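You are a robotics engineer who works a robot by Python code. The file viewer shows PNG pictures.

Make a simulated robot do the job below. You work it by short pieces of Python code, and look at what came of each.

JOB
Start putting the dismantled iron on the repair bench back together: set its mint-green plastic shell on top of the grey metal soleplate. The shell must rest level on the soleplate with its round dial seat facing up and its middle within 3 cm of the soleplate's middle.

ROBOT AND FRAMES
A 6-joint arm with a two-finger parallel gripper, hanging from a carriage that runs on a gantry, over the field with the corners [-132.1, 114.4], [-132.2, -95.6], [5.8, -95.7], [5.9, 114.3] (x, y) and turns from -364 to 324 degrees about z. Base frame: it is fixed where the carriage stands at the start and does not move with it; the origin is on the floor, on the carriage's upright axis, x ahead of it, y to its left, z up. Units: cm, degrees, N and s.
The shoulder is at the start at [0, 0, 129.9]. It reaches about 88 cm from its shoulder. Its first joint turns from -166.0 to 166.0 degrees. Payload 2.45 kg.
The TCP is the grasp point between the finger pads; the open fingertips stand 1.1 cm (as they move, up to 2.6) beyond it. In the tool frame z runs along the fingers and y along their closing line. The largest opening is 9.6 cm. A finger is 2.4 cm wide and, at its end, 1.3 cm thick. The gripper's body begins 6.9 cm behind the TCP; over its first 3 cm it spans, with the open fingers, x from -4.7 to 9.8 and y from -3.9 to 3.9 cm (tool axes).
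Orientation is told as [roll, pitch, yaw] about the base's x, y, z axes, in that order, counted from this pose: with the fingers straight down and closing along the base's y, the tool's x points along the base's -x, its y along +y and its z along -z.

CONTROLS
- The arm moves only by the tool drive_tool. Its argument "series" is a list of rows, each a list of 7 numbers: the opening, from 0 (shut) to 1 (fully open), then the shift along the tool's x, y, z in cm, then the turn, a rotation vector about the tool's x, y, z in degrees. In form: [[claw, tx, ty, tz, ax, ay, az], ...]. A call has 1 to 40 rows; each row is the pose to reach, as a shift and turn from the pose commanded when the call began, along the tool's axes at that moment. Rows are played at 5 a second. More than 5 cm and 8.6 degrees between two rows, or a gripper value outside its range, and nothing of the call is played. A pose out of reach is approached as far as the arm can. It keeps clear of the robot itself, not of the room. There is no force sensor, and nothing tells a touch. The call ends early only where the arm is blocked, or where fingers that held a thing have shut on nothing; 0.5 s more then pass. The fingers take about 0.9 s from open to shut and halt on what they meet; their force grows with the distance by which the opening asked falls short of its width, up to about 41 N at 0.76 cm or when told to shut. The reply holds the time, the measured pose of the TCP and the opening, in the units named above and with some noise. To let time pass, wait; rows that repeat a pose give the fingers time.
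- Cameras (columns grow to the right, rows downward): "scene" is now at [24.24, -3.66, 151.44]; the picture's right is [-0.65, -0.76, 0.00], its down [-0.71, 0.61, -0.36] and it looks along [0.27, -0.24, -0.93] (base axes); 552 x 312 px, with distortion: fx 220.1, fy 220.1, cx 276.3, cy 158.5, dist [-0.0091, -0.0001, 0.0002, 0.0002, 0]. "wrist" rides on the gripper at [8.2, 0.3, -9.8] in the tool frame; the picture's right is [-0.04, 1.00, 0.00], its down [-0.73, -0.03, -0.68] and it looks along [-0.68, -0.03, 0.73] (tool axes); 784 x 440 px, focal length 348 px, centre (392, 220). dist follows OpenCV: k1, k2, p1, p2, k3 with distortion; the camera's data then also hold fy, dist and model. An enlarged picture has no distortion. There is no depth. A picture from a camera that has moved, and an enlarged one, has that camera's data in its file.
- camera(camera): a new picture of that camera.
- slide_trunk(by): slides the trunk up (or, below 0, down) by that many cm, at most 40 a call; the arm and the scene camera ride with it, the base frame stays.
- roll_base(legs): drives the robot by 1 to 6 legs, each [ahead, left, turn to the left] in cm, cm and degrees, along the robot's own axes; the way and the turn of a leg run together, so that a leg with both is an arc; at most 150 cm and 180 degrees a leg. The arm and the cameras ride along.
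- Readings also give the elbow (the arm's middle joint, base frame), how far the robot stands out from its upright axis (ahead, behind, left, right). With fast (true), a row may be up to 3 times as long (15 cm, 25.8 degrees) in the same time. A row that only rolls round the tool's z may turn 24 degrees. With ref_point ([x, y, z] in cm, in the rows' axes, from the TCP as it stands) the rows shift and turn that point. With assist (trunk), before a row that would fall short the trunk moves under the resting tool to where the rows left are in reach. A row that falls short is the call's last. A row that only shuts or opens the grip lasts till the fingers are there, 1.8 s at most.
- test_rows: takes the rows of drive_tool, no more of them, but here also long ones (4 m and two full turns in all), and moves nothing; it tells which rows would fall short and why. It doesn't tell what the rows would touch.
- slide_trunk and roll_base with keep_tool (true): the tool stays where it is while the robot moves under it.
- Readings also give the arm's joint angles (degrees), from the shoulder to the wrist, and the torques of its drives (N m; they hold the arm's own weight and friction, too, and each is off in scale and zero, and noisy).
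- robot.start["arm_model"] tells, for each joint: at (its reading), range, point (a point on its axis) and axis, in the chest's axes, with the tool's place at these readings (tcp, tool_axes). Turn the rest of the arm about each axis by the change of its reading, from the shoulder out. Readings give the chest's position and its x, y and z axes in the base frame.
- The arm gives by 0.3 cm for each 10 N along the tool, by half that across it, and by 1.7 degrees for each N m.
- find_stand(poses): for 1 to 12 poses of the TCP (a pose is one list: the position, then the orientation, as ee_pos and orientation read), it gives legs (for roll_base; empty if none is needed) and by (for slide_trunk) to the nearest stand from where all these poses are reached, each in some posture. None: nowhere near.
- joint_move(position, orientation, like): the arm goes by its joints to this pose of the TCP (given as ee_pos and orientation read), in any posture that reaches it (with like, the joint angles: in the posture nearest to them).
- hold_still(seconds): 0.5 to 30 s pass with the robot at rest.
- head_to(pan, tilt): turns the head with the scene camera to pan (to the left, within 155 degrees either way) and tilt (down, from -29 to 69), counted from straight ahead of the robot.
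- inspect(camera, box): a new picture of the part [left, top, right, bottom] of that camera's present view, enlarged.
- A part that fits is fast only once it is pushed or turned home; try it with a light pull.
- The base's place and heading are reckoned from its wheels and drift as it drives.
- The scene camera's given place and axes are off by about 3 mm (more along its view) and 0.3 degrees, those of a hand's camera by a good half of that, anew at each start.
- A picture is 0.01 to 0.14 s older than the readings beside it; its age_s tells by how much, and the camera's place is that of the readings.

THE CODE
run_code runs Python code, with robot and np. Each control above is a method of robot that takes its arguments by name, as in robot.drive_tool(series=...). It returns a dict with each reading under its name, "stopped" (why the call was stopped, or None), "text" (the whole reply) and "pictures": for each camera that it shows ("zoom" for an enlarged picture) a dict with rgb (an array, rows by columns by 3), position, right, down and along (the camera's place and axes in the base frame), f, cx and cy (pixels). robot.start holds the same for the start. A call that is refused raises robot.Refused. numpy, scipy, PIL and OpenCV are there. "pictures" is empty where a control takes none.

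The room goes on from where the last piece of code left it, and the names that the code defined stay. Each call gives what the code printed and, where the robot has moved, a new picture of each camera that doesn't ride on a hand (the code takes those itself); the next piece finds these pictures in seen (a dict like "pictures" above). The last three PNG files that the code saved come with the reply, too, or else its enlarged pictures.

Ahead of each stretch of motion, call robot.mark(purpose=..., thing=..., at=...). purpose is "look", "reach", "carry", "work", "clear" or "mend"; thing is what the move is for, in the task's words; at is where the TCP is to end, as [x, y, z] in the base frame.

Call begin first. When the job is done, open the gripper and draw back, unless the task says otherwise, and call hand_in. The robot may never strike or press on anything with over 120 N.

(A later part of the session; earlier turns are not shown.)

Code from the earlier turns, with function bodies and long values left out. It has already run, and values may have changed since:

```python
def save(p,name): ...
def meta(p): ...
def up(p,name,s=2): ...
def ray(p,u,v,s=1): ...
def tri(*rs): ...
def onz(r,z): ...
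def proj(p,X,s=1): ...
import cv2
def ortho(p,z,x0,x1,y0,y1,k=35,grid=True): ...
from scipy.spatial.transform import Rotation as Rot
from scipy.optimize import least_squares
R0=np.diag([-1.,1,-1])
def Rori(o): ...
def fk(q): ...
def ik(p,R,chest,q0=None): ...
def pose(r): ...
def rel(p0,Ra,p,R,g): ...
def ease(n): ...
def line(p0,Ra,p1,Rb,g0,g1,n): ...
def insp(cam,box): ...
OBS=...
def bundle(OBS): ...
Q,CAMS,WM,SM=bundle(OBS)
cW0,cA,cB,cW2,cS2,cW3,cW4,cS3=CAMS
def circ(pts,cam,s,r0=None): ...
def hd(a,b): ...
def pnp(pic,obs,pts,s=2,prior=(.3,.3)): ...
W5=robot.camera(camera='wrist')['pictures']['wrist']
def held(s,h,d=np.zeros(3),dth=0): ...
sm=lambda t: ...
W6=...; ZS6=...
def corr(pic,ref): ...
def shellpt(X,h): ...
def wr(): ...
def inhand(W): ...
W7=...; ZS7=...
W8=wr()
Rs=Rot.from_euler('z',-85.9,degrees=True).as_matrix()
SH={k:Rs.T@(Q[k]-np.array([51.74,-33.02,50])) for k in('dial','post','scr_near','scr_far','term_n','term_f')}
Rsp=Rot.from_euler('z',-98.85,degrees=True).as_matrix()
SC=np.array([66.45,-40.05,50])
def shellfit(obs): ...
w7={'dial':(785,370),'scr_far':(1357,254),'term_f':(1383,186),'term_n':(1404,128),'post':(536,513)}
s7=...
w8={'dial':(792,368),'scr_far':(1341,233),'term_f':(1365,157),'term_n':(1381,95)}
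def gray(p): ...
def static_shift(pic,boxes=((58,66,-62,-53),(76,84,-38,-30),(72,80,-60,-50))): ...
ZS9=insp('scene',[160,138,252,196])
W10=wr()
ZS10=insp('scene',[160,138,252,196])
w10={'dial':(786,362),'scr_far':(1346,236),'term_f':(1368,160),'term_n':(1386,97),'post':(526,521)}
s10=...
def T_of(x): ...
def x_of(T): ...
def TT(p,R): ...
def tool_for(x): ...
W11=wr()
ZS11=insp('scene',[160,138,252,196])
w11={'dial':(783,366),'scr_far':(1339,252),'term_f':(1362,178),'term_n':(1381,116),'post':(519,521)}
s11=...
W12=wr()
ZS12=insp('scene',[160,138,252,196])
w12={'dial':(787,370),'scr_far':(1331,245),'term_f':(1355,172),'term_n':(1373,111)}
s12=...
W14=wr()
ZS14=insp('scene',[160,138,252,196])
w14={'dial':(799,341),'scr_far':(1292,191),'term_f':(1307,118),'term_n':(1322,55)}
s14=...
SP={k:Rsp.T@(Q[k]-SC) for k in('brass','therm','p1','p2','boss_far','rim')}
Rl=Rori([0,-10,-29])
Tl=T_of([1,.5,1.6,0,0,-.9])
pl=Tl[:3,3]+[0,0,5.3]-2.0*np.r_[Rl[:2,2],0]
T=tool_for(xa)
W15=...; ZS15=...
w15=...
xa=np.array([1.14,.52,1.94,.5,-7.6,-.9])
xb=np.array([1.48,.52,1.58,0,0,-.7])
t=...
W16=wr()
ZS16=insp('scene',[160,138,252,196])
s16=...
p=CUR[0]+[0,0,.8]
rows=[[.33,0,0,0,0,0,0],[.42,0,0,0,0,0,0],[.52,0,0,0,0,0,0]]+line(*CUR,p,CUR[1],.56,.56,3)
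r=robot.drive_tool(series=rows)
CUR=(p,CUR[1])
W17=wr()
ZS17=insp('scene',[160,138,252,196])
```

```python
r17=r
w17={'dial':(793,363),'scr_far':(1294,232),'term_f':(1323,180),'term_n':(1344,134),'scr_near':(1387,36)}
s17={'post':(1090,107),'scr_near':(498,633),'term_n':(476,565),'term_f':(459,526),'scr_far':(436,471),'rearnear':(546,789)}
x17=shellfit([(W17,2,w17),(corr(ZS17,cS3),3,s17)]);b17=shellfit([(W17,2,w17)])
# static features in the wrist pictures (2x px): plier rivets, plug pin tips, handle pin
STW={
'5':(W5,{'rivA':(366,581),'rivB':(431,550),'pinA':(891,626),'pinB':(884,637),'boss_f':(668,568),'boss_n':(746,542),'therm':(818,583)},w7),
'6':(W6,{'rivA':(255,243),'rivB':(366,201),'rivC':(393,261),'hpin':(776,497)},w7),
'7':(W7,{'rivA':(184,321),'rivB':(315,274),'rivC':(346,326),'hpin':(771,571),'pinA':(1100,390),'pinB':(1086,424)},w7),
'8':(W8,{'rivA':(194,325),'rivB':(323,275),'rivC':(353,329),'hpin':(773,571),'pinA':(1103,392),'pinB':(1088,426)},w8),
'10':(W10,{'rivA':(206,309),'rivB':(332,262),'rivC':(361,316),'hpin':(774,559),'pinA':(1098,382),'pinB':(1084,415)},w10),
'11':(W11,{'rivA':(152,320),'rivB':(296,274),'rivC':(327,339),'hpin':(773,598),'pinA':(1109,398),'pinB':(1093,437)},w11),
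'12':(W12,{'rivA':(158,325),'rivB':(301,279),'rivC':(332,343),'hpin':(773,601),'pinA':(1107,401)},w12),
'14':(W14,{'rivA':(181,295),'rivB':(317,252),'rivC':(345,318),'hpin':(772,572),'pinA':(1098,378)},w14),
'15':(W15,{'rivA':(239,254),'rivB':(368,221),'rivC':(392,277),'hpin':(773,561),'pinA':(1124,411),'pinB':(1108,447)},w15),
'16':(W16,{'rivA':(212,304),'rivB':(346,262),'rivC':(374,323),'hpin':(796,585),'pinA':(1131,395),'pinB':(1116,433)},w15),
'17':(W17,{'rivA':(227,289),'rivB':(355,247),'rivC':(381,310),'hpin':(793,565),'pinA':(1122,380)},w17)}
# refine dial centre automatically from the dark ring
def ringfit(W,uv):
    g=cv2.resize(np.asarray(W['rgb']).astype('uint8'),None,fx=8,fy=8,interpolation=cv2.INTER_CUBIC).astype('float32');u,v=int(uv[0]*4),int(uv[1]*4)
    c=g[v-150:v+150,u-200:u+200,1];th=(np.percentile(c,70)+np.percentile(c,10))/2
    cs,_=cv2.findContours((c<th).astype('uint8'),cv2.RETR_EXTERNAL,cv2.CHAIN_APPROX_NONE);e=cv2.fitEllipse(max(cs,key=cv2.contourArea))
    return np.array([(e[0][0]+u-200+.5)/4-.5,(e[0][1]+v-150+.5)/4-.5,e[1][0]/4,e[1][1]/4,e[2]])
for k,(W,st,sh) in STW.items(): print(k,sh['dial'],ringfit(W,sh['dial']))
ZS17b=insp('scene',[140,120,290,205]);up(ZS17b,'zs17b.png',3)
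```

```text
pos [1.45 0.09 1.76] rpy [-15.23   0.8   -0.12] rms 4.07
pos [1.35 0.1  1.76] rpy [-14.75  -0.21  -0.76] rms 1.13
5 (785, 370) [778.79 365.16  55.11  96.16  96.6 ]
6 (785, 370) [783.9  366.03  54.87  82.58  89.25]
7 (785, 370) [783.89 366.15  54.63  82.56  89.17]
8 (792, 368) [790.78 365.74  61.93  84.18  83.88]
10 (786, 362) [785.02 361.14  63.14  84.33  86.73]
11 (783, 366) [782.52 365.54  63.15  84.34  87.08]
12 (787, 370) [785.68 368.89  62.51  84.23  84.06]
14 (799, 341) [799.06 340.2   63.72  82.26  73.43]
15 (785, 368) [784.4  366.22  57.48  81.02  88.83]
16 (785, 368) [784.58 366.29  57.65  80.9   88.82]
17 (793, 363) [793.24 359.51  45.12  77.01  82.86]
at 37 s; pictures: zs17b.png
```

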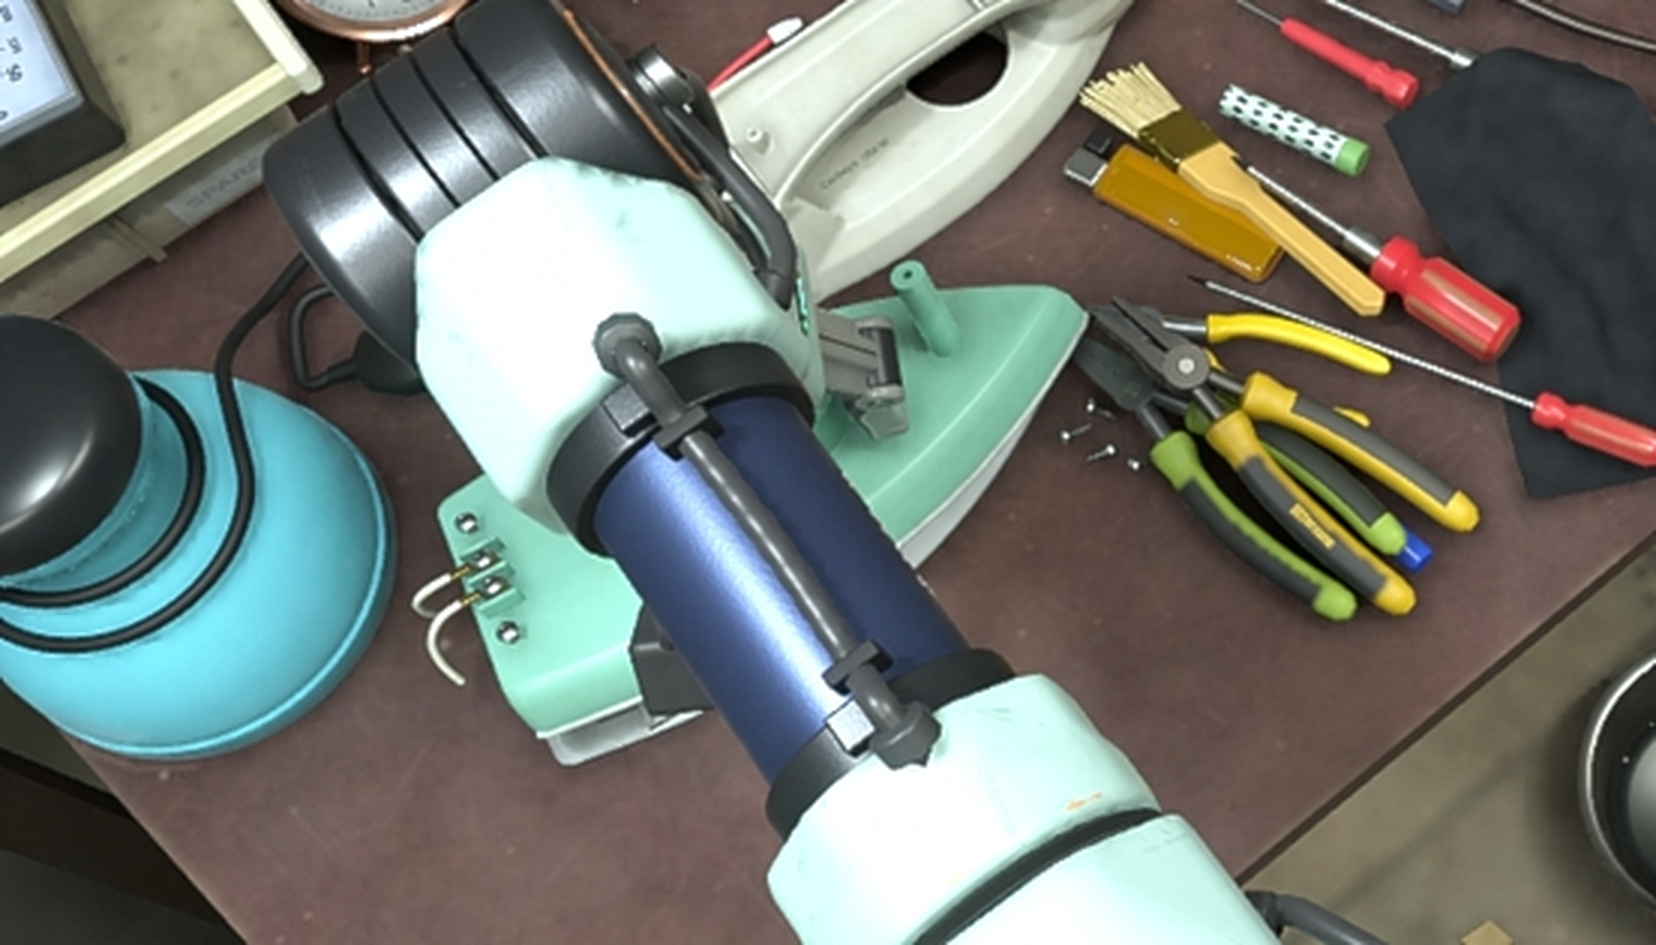

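```python
import copy
O2=[(o[0],o[1],o[2],o[3],o[4],dict(o[5]),'init') for o in OBS]
O2[0][5].update(rivA=(11,650));O2[2][5].update(rivA=(933,164),rivB=(875,189),pinA=(331,158),pinB=(319,118))
O2[4][5].update(rivA=(1068,164),rivB=(1017,180),pinA=(435,144),pinB=(428,96));O2[5][5].update(pinA=(1148,779),pinB=(1123,830))
O2[7][5].update(rivA=(1186,145),rivB=(1131,166),pinA=(492,127),pinB=(484,78))
O2[0][5].update(rearnear=(1270,133));O2[1][5].update(rearnear=(474,564))
for k,(W,st,sh) in STW.items(): O2.append(('W'+k,'w',0,W,2,{**st,**sh},k))
rv={'rivA':(1499.5,242),'rivB':(1420,274)};rv2={'rivA':(1186,366),'rivB':(1131,388)}
for k,Z,s,rr in (('6',ZS6,{'post':(882,291),'scr_near':(463,658),'term_n':(441,607)},rv2),('7',ZS7,s7,{'rivA':(1186,368),'rivB':(1131,390)}),('8',ZS9,{'post':(1063,193),'scr_near':(501,715),'term_n':(467,640),'term_f':(444,595),'scr_far':(406,528),'rearnear':(561,844)},rv),('10',ZS10,s10,rv),('11',ZS11,s11,rv),('12',ZS12,s12,rv),('14',ZS14,s14,rv),('15',ZS15,{'post':(1049,149)},rv),('16',ZS16,s16,rv),('17',ZS17,s17,rv)):
    O2.append(('S'+k,'s',0,Z,3,{**s,**rr},k))
def bundle2(O2):
    names=sorted({k for o in O2 for k in o[5]});views=sorted({o[0] for o in O2});states=sorted({o[6] for o in O2}-{'init'})
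    n=3*len(names);nv=n+15+6*len(views)
    X0={k:(SH[k] if k in SH else tri(*[ray(o[3],*o[5][k],o[4]) for o in O2 if k in o[5]])[0]) for k in names}
    Ti=TT([51.74,-33.02,50],Rs)
    def cam(x,o):
        p=dict(o[3]);A=np.stack([p['right'],p['down'],p['along']],1);pos=np.array(p['position'],float)
        m=x[n:n+6] if o[1]=='w' else x[n+6:n+12];v=x[n+15+6*views.index(o[0]):][:6]
        pos=pos+A@m[:3]+v[:3];A=cv2.Rodrigues(np.radians(v[3:]))[0]@A@cv2.Rodrigues(np.radians(m[3:]))[0]
        if o[2]:
            d=x[n+12:n+15];Rz=cv2.Rodrigues(np.radians([0,0,d[2]]))[0];pos=Rz@pos+[d[0],d[1],0];A=Rz@A
        p.update(position=pos,right=A[:,0],down=A[:,1],along=A[:,2]);p['f']=p['f']*(1+.01*x[-1 if o[1]=='w' else -2]);return p
    def f(x):
        res=[];Ts={s:T_of(x[nv+6*i:][:6]) for i,s in enumerate(states)};Ts['init']=Ti
        for o in O2:
            p=cam(x,o);T=Ts[o[6]]
            X=np.array([(T[:3,:3]@x[3*names.index(k):][:3]+T[:3,3]) if k in SH else x[3*names.index(k):][:3] for k in o[5]])
            w=np.array([2.5 if k in('rearnear','hpin','pinA','pinB') else 1.1 for k in o[5]])[:,None]
            res.append(((proj(p,X,o[4])-np.array(list(o[5].values())))/w).ravel())
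        res+=[x[n:n+6]/.17,x[n+6:n+12]/[.3,.3,.5,.3,.3,.3],x[n+12:n+15]/[.5,.5,.4],x[-2:]/.7]
        for j,v in enumerate(views): res.append(x[n+15+6*j:][:6]/([.08,.08,.08,.15,.15,.15] if v[0] in'wW' else [.03]*6))
        return np.concatenate(res)
    x0=np.r_[np.concatenate([X0[k] for k in names]),np.zeros(15+6*len(views)),np.concatenate([x_of(Ti) if s=='5' else [1,.4,4.5 if s=='6' else 1.7,0,0,0] for s in states]),0,0]
    s=least_squares(f,x0,max_nfev=15);x=s.x;C=np.sqrt(np.diag(np.linalg.inv(s.jac.T@s.jac)))
    print('cost',s.cost,len(s.fun)-len(x),'wm',x[n:n+6],'sm',x[n+6:n+12],'f%',x[-2:])
    return {k:x[3*i:3*i+3] for i,k in enumerate(names)},{s_:x[nv+6*i:][:6] for i,s_ in enumerate(states)},{o[0]:cam(x,o) for o in O2}
Q2,XS,CM=bundle2(O2)
for k,v in Q2.items(): print(k,v if k in SH else Rsp.T@(v-SC))
off=Q2['therm']-Q['therm']
for k in sorted(XS,key=int):
    Ti=np.linalg.inv(T_of(XS[k]));print(k,XS[k]);print('    ',{n:(Ti@np.r_[Q2[n] if n in Q2 else SC+Rsp@v+off,1])[:3].round(2).tolist() for n,v in SP.items() if n not in('rim','rimf')})
```

```text
cost 141.69841497763073 413 wm [ 0.08  0.03  0.05  0.01 -0.01 -0.16] sm [-0.15 -0.02  0.17  0.05 -0.35 -0.22] f% [0.16 0.28]
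blue [-5.89  1.51  1.41]
boss_f [2.74 0.34 1.46]
boss_far [-1.44  2.15  2.18]
boss_n [-1.03 -1.41  1.22]
brass [-1.43  0.58  3.31]
dial [-0.14  0.09  3.95]
hpin [ 4.86 10.14  5.4 ]
p1 [-8.9  -3.01  1.93]
p2 [-8.91  2.98  1.92]
pinA [-6.28 10.01  1.32]
pinB [-5.79 11.87  1.32]
post [5.47 0.11 6.02]
rearnear [-11.5   -4.51   0.14]
rim [-8.64 -3.51  1.2 ]
rivA [13.34 -3.83  3.17]
rivB [11.58 -2.72  1.23]
rivC [12.95 -0.75  0.93]
scr_far [-10.63   2.56   2.69]
scr_near [-10.59  -2.26   2.71]
spot [-12.05   1.68   0.05]
stip [10.05  0.08  0.34]
tcorner [-16.03 -22.3    0.04]
term_f [-10.5    0.69   2.89]
term_n [-10.49  -0.48   2.9 ]
therm [-3.63  0.37  2.61]
5 [ -4.73 -15.72   0.16  -0.61  -0.01  13.32]
     {'brass': [6.97, 15.06, 3.3], 'therm': [4.78, 15.37, 2.61], 'p1': [-1.14, 13.31, 1.91], 'p2': [0.24, 19.14, 1.96], 'boss_far': [7.32, 16.61, 2.19], 'wire': [1.71, 19.3, 2.32], 'cn': [-2.86, 12.44, 0.3], 'cf': [-0.87, 20.81, 0.39]}
6 [ 0.51 -0.23  4.48 -0.78  0.29  0.48]
     {'brass': [-1.93, 0.84, -1.17], 'therm': [-4.12, 0.66, -1.87], 'p1': [-9.43, -2.67, -2.63], 'p2': [-9.38, 3.33, -2.56], 'boss_far': [-1.92, 2.43, -2.27], 'wire': [-7.99, 3.81, -2.19], 'cn': [-10.9, -3.89, -4.25], 'cf': [-10.83, 4.71, -4.13]}
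7 [ 0.49  0.16  1.53 -0.29  0.49  0.57]
     {'brass': [-1.94, 0.43, 1.76], 'therm': [-4.13, 0.25, 1.05], 'p1': [-9.43, -3.08, 0.3], 'p2': [-9.38, 2.92, 0.32], 'boss_far': [-1.92, 2.01, 0.64], 'wire': [-7.98, 3.4, 0.69], 'cn': [-10.9, -4.31, -1.32], 'cf': [-10.82, 4.29, -1.27]}
8 [ 0.68  0.13  1.75  3.97 -5.28 -0.36]
     {'brass': [-1.96, 0.55, 1.71], 'therm': [-4.21, 0.3, 1.24], 'p1': [-9.51, -3.13, 1.28], 'p2': [-9.55, 2.85, 0.86], 'boss_far': [-2.09, 2.04, 0.49], 'wire': [-8.14, 3.38, 1.05], 'cn': [-11.11, -4.48, -0.08], 'cf': [-11.17, 4.09, -0.67]}
10 [ 0.69  0.05  2.16  4.94 -3.81 -0.21]
     {'brass': [-2.04, 0.63, 1.24], 'therm': [-4.27, 0.37, 0.71], 'p1': [-9.57, -3.05, 0.67], 'p2': [-9.6, 2.92, 0.15], 'boss_far': [-2.13, 2.1, -0.02], 'wire': [-8.19, 3.45, 0.36], 'cn': [-11.14, -4.43, -0.71], 'cf': [-11.17, 4.14, -1.45]}
11 [ 0.85  0.62  1.56 -0.23  0.5  -0.81]
     {'brass': [-2.3, -0.08, 1.72], 'therm': [-4.49, -0.32, 1.01], 'p1': [-9.71, -3.77, 0.27], 'p2': [-9.8, 2.22, 0.28], 'boss_far': [-2.32, 1.49, 0.6], 'wire': [-8.42, 2.74, 0.65], 'cn': [-11.15, -5.04, -1.35], 'cf': [-11.27, 3.56, -1.31]}
12 [ 0.92  0.49  1.59 -1.11 -1.24 -0.77]
     {'brass': [-2.32, 0.02, 1.76], 'therm': [-4.52, -0.21, 1.11], 'p1': [-9.77, -3.65, 0.48], 'p2': [-9.85, 2.35, 0.58], 'boss_far': [-2.37, 1.61, 0.67], 'wire': [-8.46, 2.86, 0.92], 'cn': [-11.26, -4.89, -1.11], 'cf': [-11.37, 3.71, -0.94]}
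14 [ 1.1   0.54  1.97 -0.38 -7.66 -0.49]
     {'brass': [-2.33, 0.0, 1.66], 'therm': [-4.6, -0.22, 1.27], 'p1': [-9.89, -3.65, 1.27], 'p2': [-9.95, 2.35, 1.3], 'boss_far': [-2.51, 1.58, 0.56], 'wire': [-8.53, 2.86, 1.47], 'cn': [-11.55, -4.9, -0.13], 'cf': [-11.63, 3.7, -0.06]}
15 [ 1.12  0.44  1.97 -1.46 -7.4  -0.62]
     {'brass': [-2.36, 0.07, 1.66], 'therm': [-4.62, -0.16, 1.25], 'p1': [-9.91, -3.6, 1.16], 'p2': [-9.98, 2.4, 1.31], 'boss_far': [-2.53, 1.66, 0.59], 'wire': [-8.56, 2.91, 1.5], 'cn': [-11.56, -4.83, -0.27], 'cf': [-11.65, 3.77, -0.04]}
16 [ 1.51  0.45  1.59 -1.76  0.29 -0.67]
     {'brass': [-2.95, 0.04, 1.71], 'therm': [-5.14, -0.17, 1.0], 'p1': [-10.37, -3.59, 0.18], 'p2': [-10.45, 2.4, 0.35], 'boss_far': [-2.97, 1.64, 0.63], 'wire': [-9.06, 2.91, 0.73], 'cn': [-11.82, -4.81, -1.46], 'cf': [-11.92, 3.78, -1.2]}
17 [  1.5    0.12   1.77 -13.98  -0.53  -0.84]
     {'brass': [-2.93, 0.02, 1.62], 'therm': [-5.12, -0.05, 0.91], 'p1': [-10.36, -3.25, -0.55], 'p2': [-10.45, 2.57, 0.89], 'boss_far': [-2.97, 1.82, 0.9], 'wire': [-9.06, 2.99, 1.35], 'cn': [-11.83, -4.11, -2.39], 'cf': [-11.95, 4.24, -0.31]}
at 37 s; pictures: none, as the robot has not moved
```

```python
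Rl=Rori([0,-21,-29]);Tl=T_of([1,.5,1.6,0,0,-.9])
pl=Tl[:3,3]+[0,0,5.22]-2.0*np.r_[Rl[:2,2],0]
GRIP=np.linalg.inv(Tl)@TT(pl,Rl)
xa=np.array([1.47,.19,1.74,-14,-.5,-.84]);T=tool_for(xa)
print(T[0],Rot.from_matrix(T[1]@R0).as_euler('xyz',degrees=True),CUR[0])
rows=line(*CUR,*T,.56,.52,4);rows.append(rel(*CUR,*T,0))
xb=np.array([1.48,.39,1.58,0,0,-.7])
for i in range(1,9):
    t=i/8;x=xa+(xb-xa)*sm(t/.8);x[2]+=0.25*np.sin(np.pi*t);rows.append(rel(*CUR,*tool_for(x),0))
t=robot.test_rows(series=rows)['text'];print(t)
if 'every row' in t:
    robot.mark(purpose='mend',thing='mint-green plastic shell',at=tool_for(xb)[0].tolist())
    r=robot.drive_tool(series=rows);CUR=tool_for(xb);print(r['text'],CUR[0])
    W18=wr();up(W18,'w18.png');ZS18=insp('scene',[160,138,252,196]);up(ZS18,'zs18.png',3)
```

```text
[ 67.06 -41.36  56.97] [ -5.1   -7.88 -27.72] [ 66.44 -41.39  57.69]
every row is in reach
time: 40.1
ee_pos: [65.97, -40.98, 56.86]
orientation: [-0.1, -21.1, -28.7]
gripper_width: 3.44
joint angles: [0.0, 34.3, 0.0, 60.3, -10.3, -76.1, 29.6]
joint torques: [0.25, 20.04, 0.21, 8.28, -0.14, 0.62, -0.15]
elbow: [28.26, -37.27, 78.53]
joints allow a turn about the tool's z of: [140.0, -200.0]
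trunk travel left (down, up): [-9.3, 50.9]
robot x, y, heading: [5.28, -37.0, -0.0]
stands out: [63.8, 9.4, 9.4, 12.9]
chest position: [5.45, -37.08, 105.96]
chest axes: [[1.0, -0.0007, 0.0], [0.0007, 1.0, 0.0], [0.0, 0.0, 1.0]]
head pan, tilt: [-40.8, 68.8] [ 65.98 -41.23  56.8 ]
at 40 s; pictures: scene, w18.png, zs18.png
```

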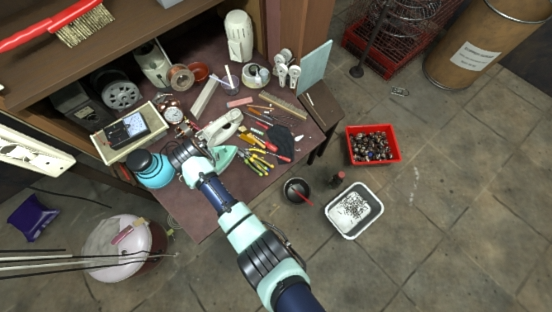

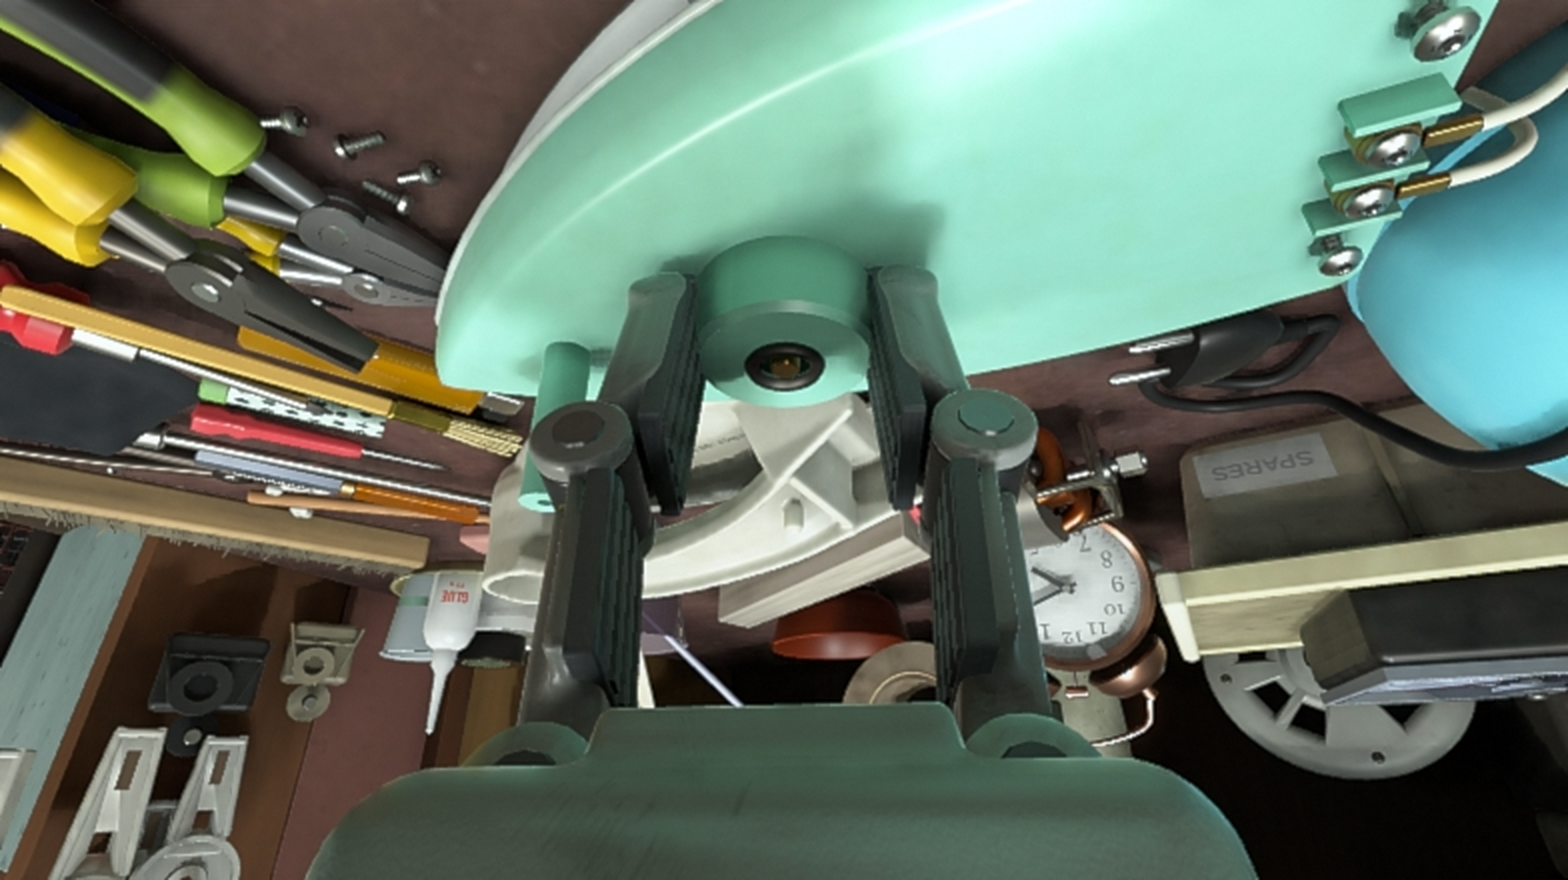

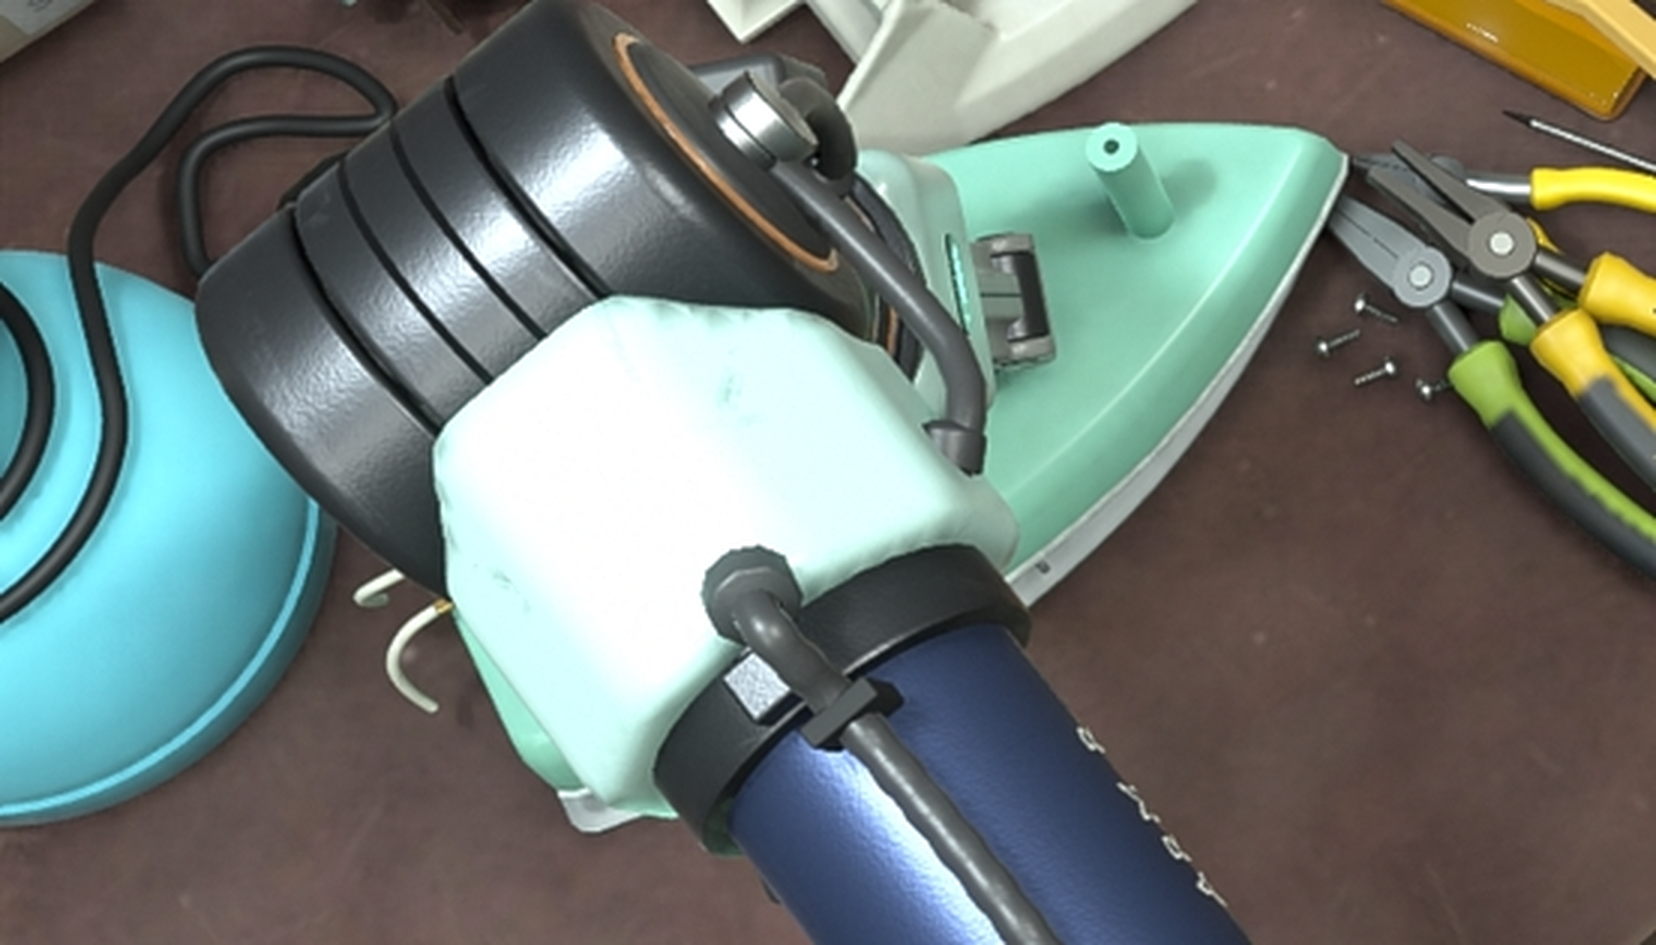

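```python
r18=r
O2.append(('W18','w',0,W18,2,{'rivA':(206,292),'rivB':(334,235),'rivC':(364,287),'hpin':(794,527),'pinA':(1130,349),'pinB':(1111,381),'dial':(785,371),'scr_far':(1344,265),'term_f':(1376,206),'term_n':(1402,154),'scr_near':(1456,42),'post':(543,502)},'18'))
O2.append(('S18','s',0,ZS18,3,{'post':(1111,147),'rearnear':(557,792),'rivA':(1500.5,243),'rivB':(1420.5,275),'wtip':(433,711),'nose':(1349,156)},'18'))
SH['wtip']=np.array([-13,-2.2,1.5]);SH['nose']=np.array([10.1,.1,.15])
for o in O2:
    add={'S8':{'wtip':(431,755),'nose':(1315,165)},'S10':{'wtip':(422,749),'nose':(1313,159)},'S11':{'wtip':(403,714),'nose':(1321,164)},'S12':{'wtip':(415,722),'nose':(1326,162)},'S14':{'wtip':(447,731),'nose':(1317,133)},'S15':{'wtip':(448,730),'nose':(1320,135)},'S16':{'wtip':(435,707),'nose':(1351,157)},'S17':{'wtip':(433,711),'nose':(1355,164)}}.get(o[0])
    if add:o[5].update(add)
def report(keys):
    for k in keys:
        Ti=np.linalg.inv(T_of(XS[k]));b=(Ti@np.r_[Q2['brass'],1])[:3]
        print(k,XS[k],'brass rel',b-[Q2['dial'][0],np.mean([Q2[n][1] for n in('dial','post','term_n','term_f')]),0])
Q2,XS,CM=bundle2(O2);report(['7','8','11','12','14','16','17','18'])
```

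```text
cost 160.5693490020844 469 wm [ 0.09  0.02  0.08  0.02 -0.04 -0.17] sm [-0.14 -0.02  0.19  0.05 -0.34 -0.2 ] f% [0.1  0.16]
7 [ 0.5   0.16  1.54 -0.28  0.46  0.54] brass rel [-1.79  0.33  1.73]
8 [ 0.69  0.11  1.75  3.73 -5.23 -0.44] brass rel [-1.82  0.46  1.69]
11 [ 0.86  0.66  1.57  0.2   0.46 -0.74] brass rel [-2.16 -0.2   1.69]
12 [ 0.93  0.5   1.61 -0.98 -1.29 -0.79] brass rel [-2.18 -0.08  1.72]
14 [ 1.1   0.51  1.97 -0.8  -7.57 -0.55] brass rel [-2.19 -0.08  1.64]
16 [ 1.52  0.45  1.59 -1.85  0.28 -0.71] brass rel [-2.81 -0.06  1.68]
17 [  1.5    0.14   1.74 -14.04  -0.41  -0.81] brass rel [-2.78 -0.1   1.61]
18 [ 1.45  0.44  1.66 -0.33  0.13 -0.62] brass rel [-2.74  0.    1.61]
at 40 s; pictures: none, as the robot has not moved
```

```python
xc=xb+[.04,-.12,-.09,0,0,0]
robot.mark(purpose='mend',thing='mint-green plastic shell',at=tool_for(xc)[0].tolist())
r=robot.drive_tool(series=[rel(*CUR,*tool_for(xb+[.04,-.12,-.02,0,0,0]),0),rel(*CUR,*tool_for(xc),0)]);CUR=tool_for(xc);print(r['text'],CUR[0])
W19=wr();up(W19,'w19.png');ZS19=insp('scene',[160,138,252,196]);up(ZS19,'zs19.png',3)
def track(A,B,pts,s,h=9):
    a,b=gray(A),gray(B);out={}
    for k,uv in pts.items():
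        u,v=[(c+.5)/s-.5 for c in uv]
        t=cv2.resize(cv2.getRectSubPix(a,(2*h+1,2*h+1),(u,v)),None,fx=8,fy=8,interpolation=cv2.INTER_CUBIC)
        w=cv2.resize(cv2.getRectSubPix(b,(2*h+17,2*h+17),(u,v)),None,fx=8,fy=8,interpolation=cv2.INTER_CUBIC)
        _,m,_,l=cv2.minMaxLoc(cv2.matchTemplate(w,t,cv2.TM_CCOEFF_NORMED));d=(np.array(l)-64)/8*s;out[k]=tuple(np.array(uv)+d);print(k,d,round(m,2),end='; ')
    print();return out
ow=[o for o in O2 if o[0]=='W18'][0];os_=[o for o in O2 if o[0]=='S18'][0]
w19=track(W18,W19,ow[5],2);s19=track(ZS18,ZS19,{k:v for k,v in os_[5].items() if k!='rearnear'},3,6)
O2+=[('W19','w',0,W19,2,w19,'19'),('S19','s',0,ZS19,3,s19,'19')]
Q2,XS,CM=bundle2(O2);report(['16','17','18','19'])
```

```text
time: 40.6
ee_pos: [65.84, -41.03, 56.86]
orientation: [0.2, -21.2, -29.0]
gripper_width: 3.44
joint angles: [0.1, 33.9, 0.0, 60.9, -10.2, -76.2, 29.6]
joint torques: [0.27, 18.17, 0.09, 7.05, -0.1, 0.34, -0.2]
elbow: [28.28, -37.17, 78.57]
joints allow a turn about the tool's z of: [140.0, -200.0]
trunk travel left (down, up): [-9.3, 50.9]
robot x, y, heading: [5.28, -37.0, -0.0]
stands out: [63.6, 9.4, 9.4, 12.9]
chest position: [5.45, -37.09, 105.97]
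chest axes: [[1.0, -0.0007, 0.0001], [0.0007, 1.0, -0.0001], [-0.0001, 0.0001, 1.0]]
head pan, tilt: [-40.8, 68.8] [ 65.85 -41.25  56.71]
rivA [6. 6.] 1.0; rivB [5. 5.] 0.87; rivC [3.75 4.75] 0.98; hpin [2.25 1.75] 1.0; pinA [-1.25  1.25] 0.97; pinB [1.5 1.5] 0.98; dial [-0.25  0.  ] 0.99; scr_far [0. 0.] 1.0; term_f [0.25 0.  ] 0.99; term_n [0. 0.] 1.0; scr_near [0. 0.] 1.0; post [0. 0.] 0.99; 
post [4.88 4.88] 0.99; rivA [-0.38  0.  ] 0.99; rivB [-0.38 -0.38] 0.99; wtip [2.62 3.75] 0.99; nose [3.38 4.5 ] 0.98; 
cost 169.59161390906726 497 wm [ 0.1   0.05  0.1   0.02 -0.05 -0.17] sm [-0.13 -0.04  0.2   0.05 -0.35 -0.2 ] f% [0.06 0.13]
16 [ 1.51  0.45  1.6  -1.84  0.27 -0.72] brass rel [-2.8  -0.05  1.68]
17 [  1.5    0.15   1.74 -14.08  -0.37  -0.81] brass rel [-2.77 -0.1   1.62]
18 [ 1.45  0.45  1.66 -0.33  0.13 -0.63] brass rel [-2.73  0.    1.62]
19 [ 1.46  0.32  1.63 -0.25  0.32 -0.59] brass rel [-2.76  0.13  1.65]
at 41 s; pictures: scene, w19.png, zs19.png
```

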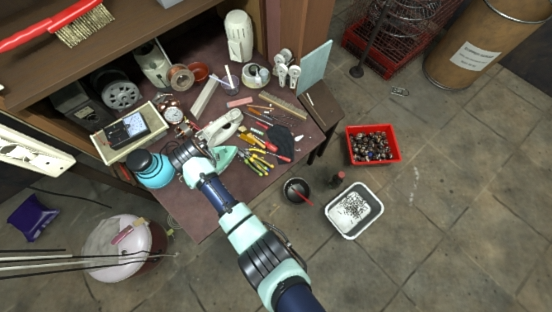

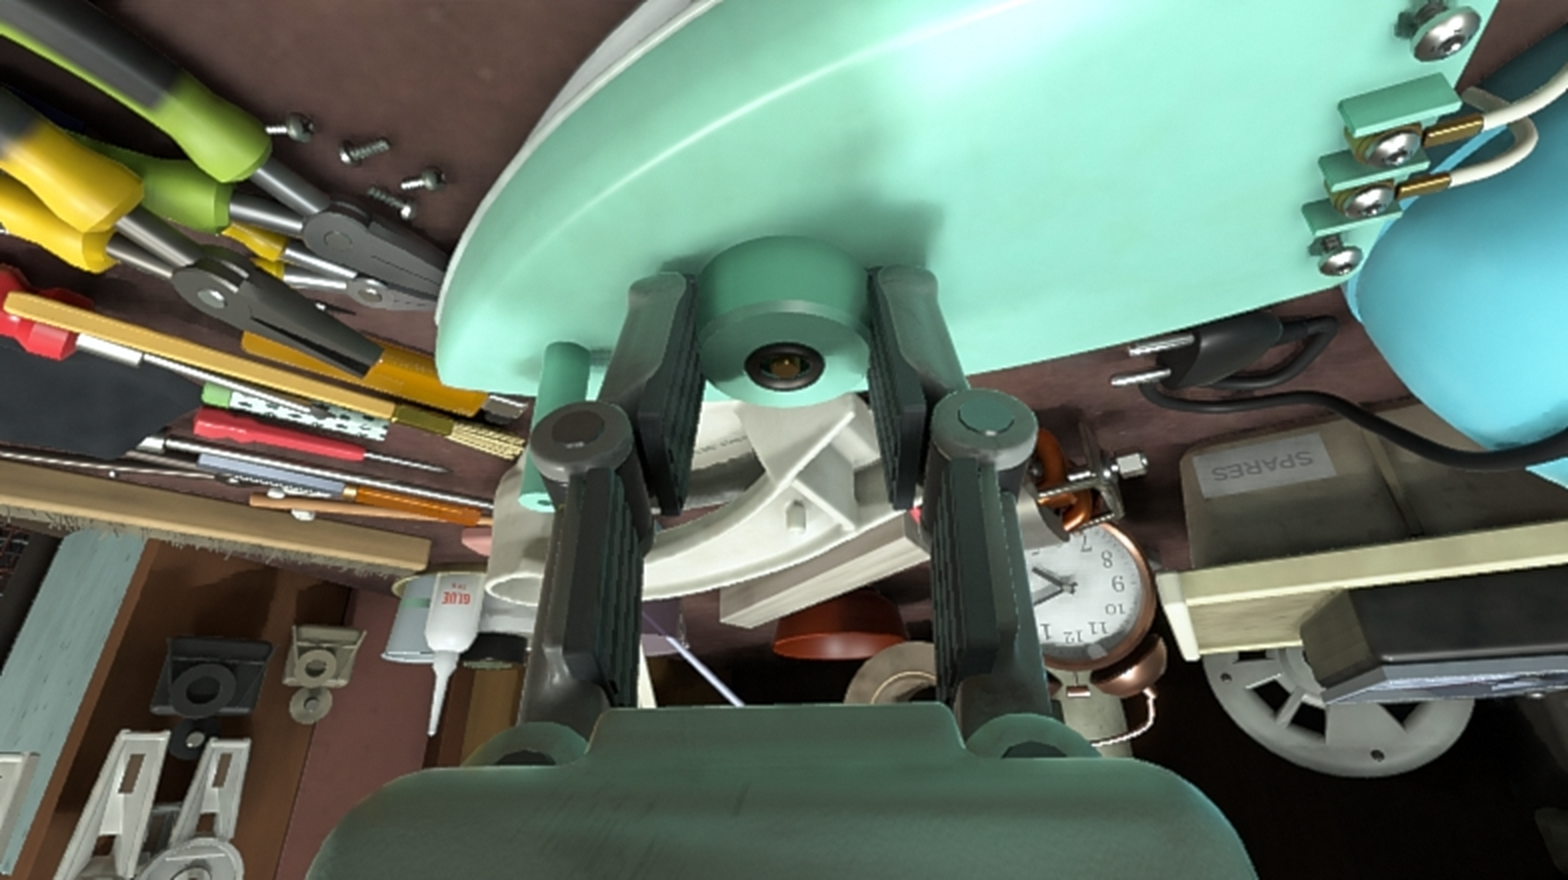

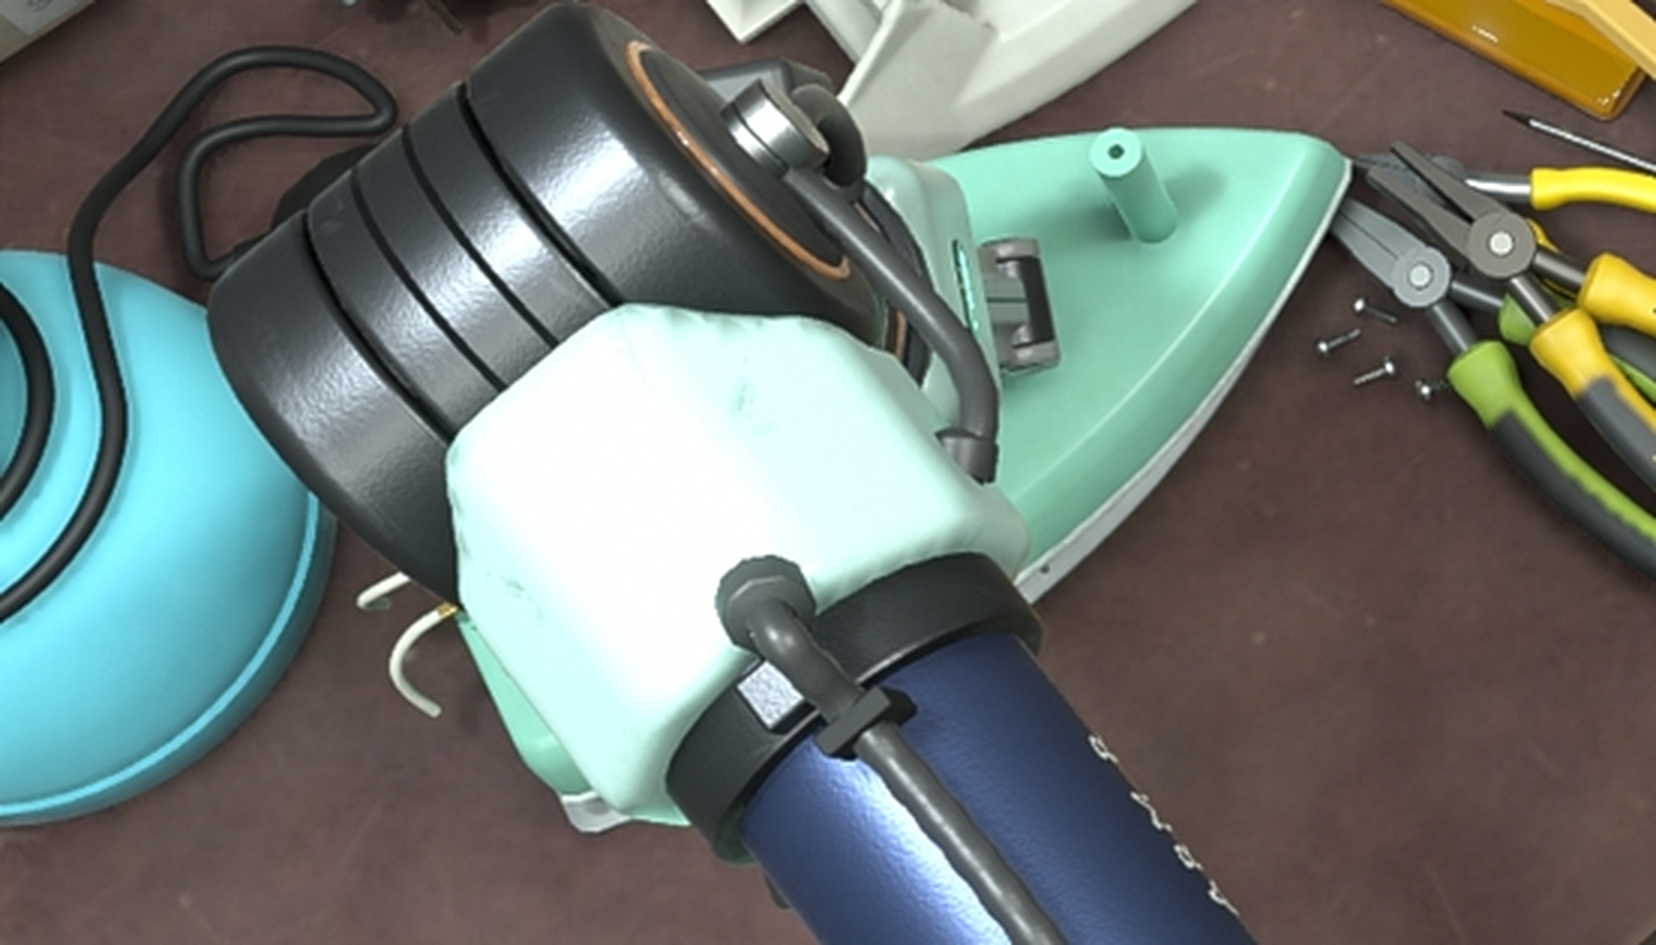

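```python
p=CUR[0]+[0,0,.9]
robot.mark(purpose='clear',thing='mint-green plastic shell',at=p.tolist())
rows=[rel(*CUR,CUR[0]+[0,0,dz],CUR[1],g) for g,dz in((.33,.04),(.42,.08),(.52,.12),(.56,.35),(.56,.7),(.56,.9))]
r=robot.drive_tool(series=rows);CUR=(p,CUR[1]);print(r['text'])
W20=wr();up(W20,'w20.png');ZS20=insp('scene',[160,138,252,196]);up(ZS20,'zs20.png',3)
```

```text
time: 43.1
ee_pos: [65.81, -41.17, 57.59]
orientation: [0.2, -21.1, -29.0]
gripper_width: 5.41
joint angles: [0.2, 33.8, 0.0, 62.6, -10.0, -77.7, 29.2]
joint torques: [0.09, 19.72, 0.15, 7.22, -0.21, 0.4, -0.16]
elbow: [28.17, -37.3, 78.54]
joints allow a turn about the tool's z of: [140.0, -200.0]
trunk travel left (down, up): [-9.3, 50.9]
robot x, y, heading: [5.28, -37.0, -0.0]
stands out: [64.0, 9.4, 9.4, 12.9]
chest position: [5.45, -37.08, 105.96]
chest axes: [[1.0, -0.0007, 0.0], [0.0007, 1.0, 0.0], [0.0, 0.0, 1.0]]
head pan, tilt: [-40.8, 68.8]
at 43 s; pictures: scene, w20.png, zs20.png
```

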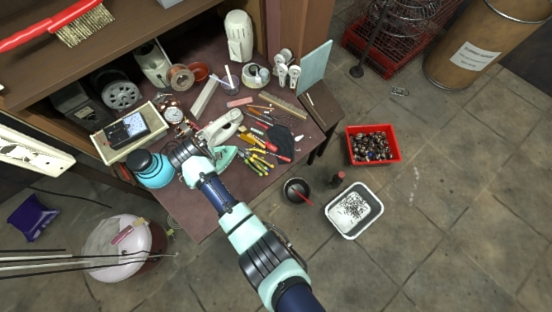

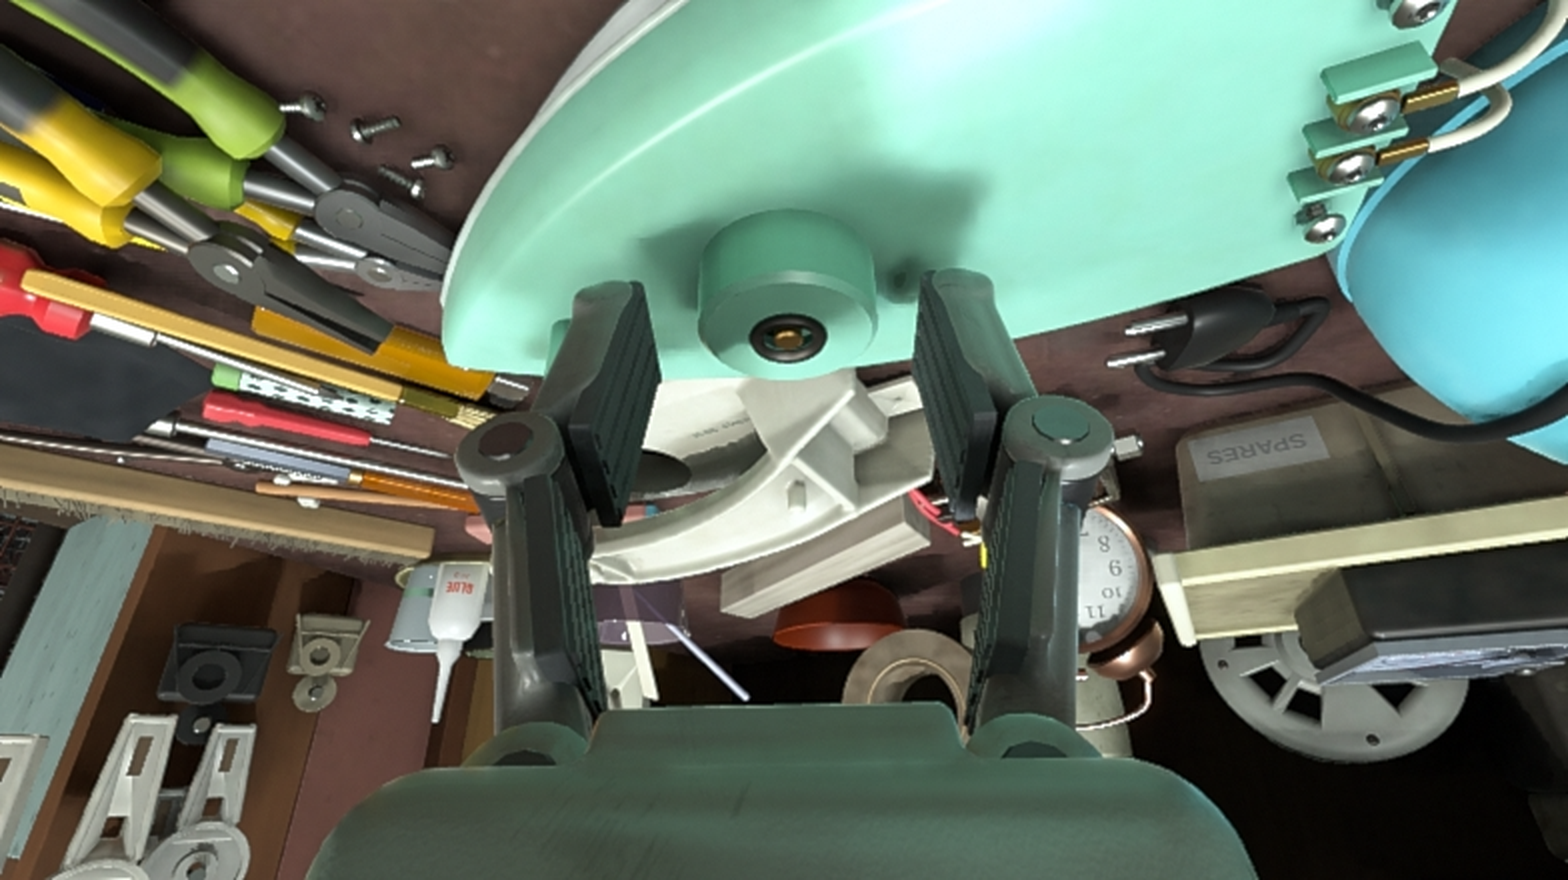

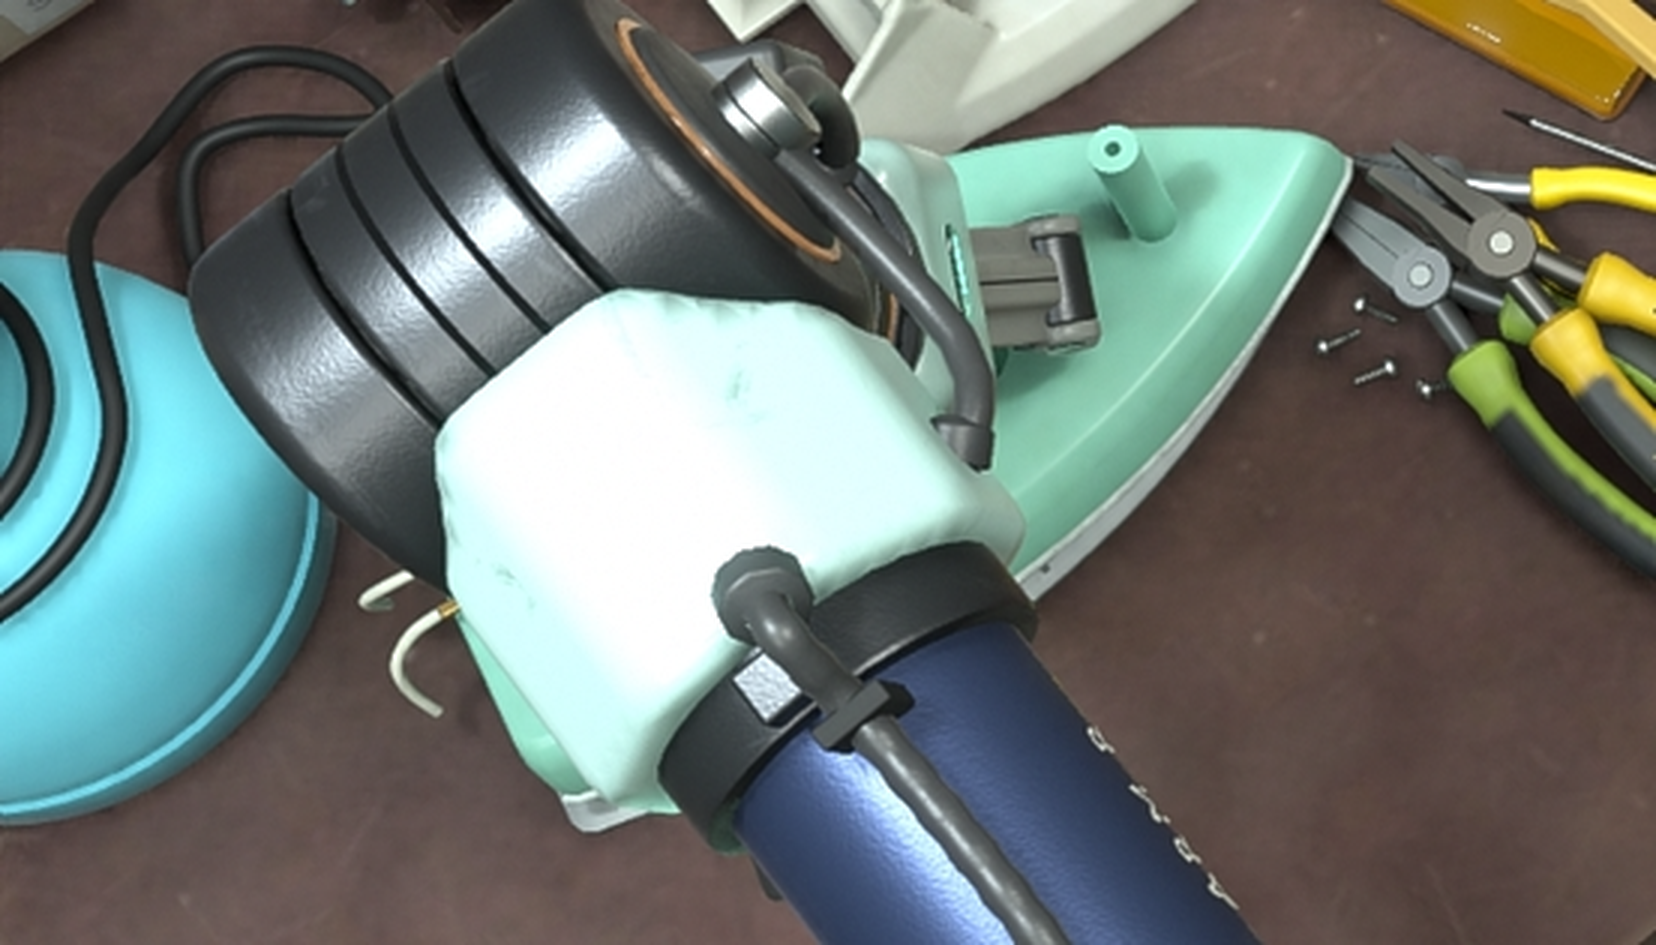

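```python
p0,R=CUR;p1=p0-8*R[:,2]+[0,0,1];p2=np.array([50,-33,67.])
rows=[];n=11
for i in range(1,n+1):
    s=sm(i/n);p=(1-s)**2*p0+2*s*(1-s)*p1+s*s*p2;rows.append(rel(p0,R,p,R,.56+.44*sm((s-.3)/.5)))
t=robot.test_rows(series=rows)['text'];print(t)
if 'every row' in t:
    robot.mark(purpose='clear',thing='mint-green plastic shell',at=p2.tolist())
    r=robot.drive_tool(series=rows);CUR=(p2,R);print(r['text'])
    ZS21=insp('scene',[160,138,252,196])
    robot.hold_still(seconds=3)
    ZS22=insp('scene',[160,138,252,196]);up(ZS22,'zs22.png',3);W22=wr();up(W22,'w22.png')
    pts={'post':(1113,149),'nose':(1353,160),'wtip':(437,714),'rivA':(1500,242)}
    track(ZS20,ZS21,pts,3,6);track(ZS21,ZS22,pts,3,6)
```

```text
every row is in reach
time: 45.7
ee_pos: [49.92, -32.97, 67.12]
orientation: [-0.1, -20.9, -28.7]
gripper_width: 9.62
joint angles: [-12.1, 13.6, 0.0, 113.3, -14.4, -110.0, 33.7]
joint torques: [-0.19, 13.15, 0.07, 6.61, -0.17, 0.35, -0.07]
elbow: [16.87, -34.62, 72.36]
joints allow a turn about the tool's z of: [130.0, -200.0]
trunk travel left (down, up): [-9.3, 50.9]
robot x, y, heading: [5.28, -37.0, -0.0]
stands out: [48.7, 9.4, 12.8, 12.9]
chest position: [5.44, -37.08, 105.96]
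chest axes: [[1.0, -0.0007, -0.0001], [0.0007, 1.0, 0.0001], [0.0001, -0.0001, 1.0]]
head pan, tilt: [-40.8, 68.8]
post [-0.38 -0.75] 0.99; nose [-0.38 -0.75] 1.0; wtip [ 0.38 -1.12] 1.0; rivA [ 0.   -0.75] 0.99; 
post [0.38 0.75] 0.99; nose [0.38 0.75] 1.0; wtip [0.   0.75] 1.0; rivA [0.   0.75] 0.99;
at 49 s; pictures: scene, zs22.png, w22.png
```

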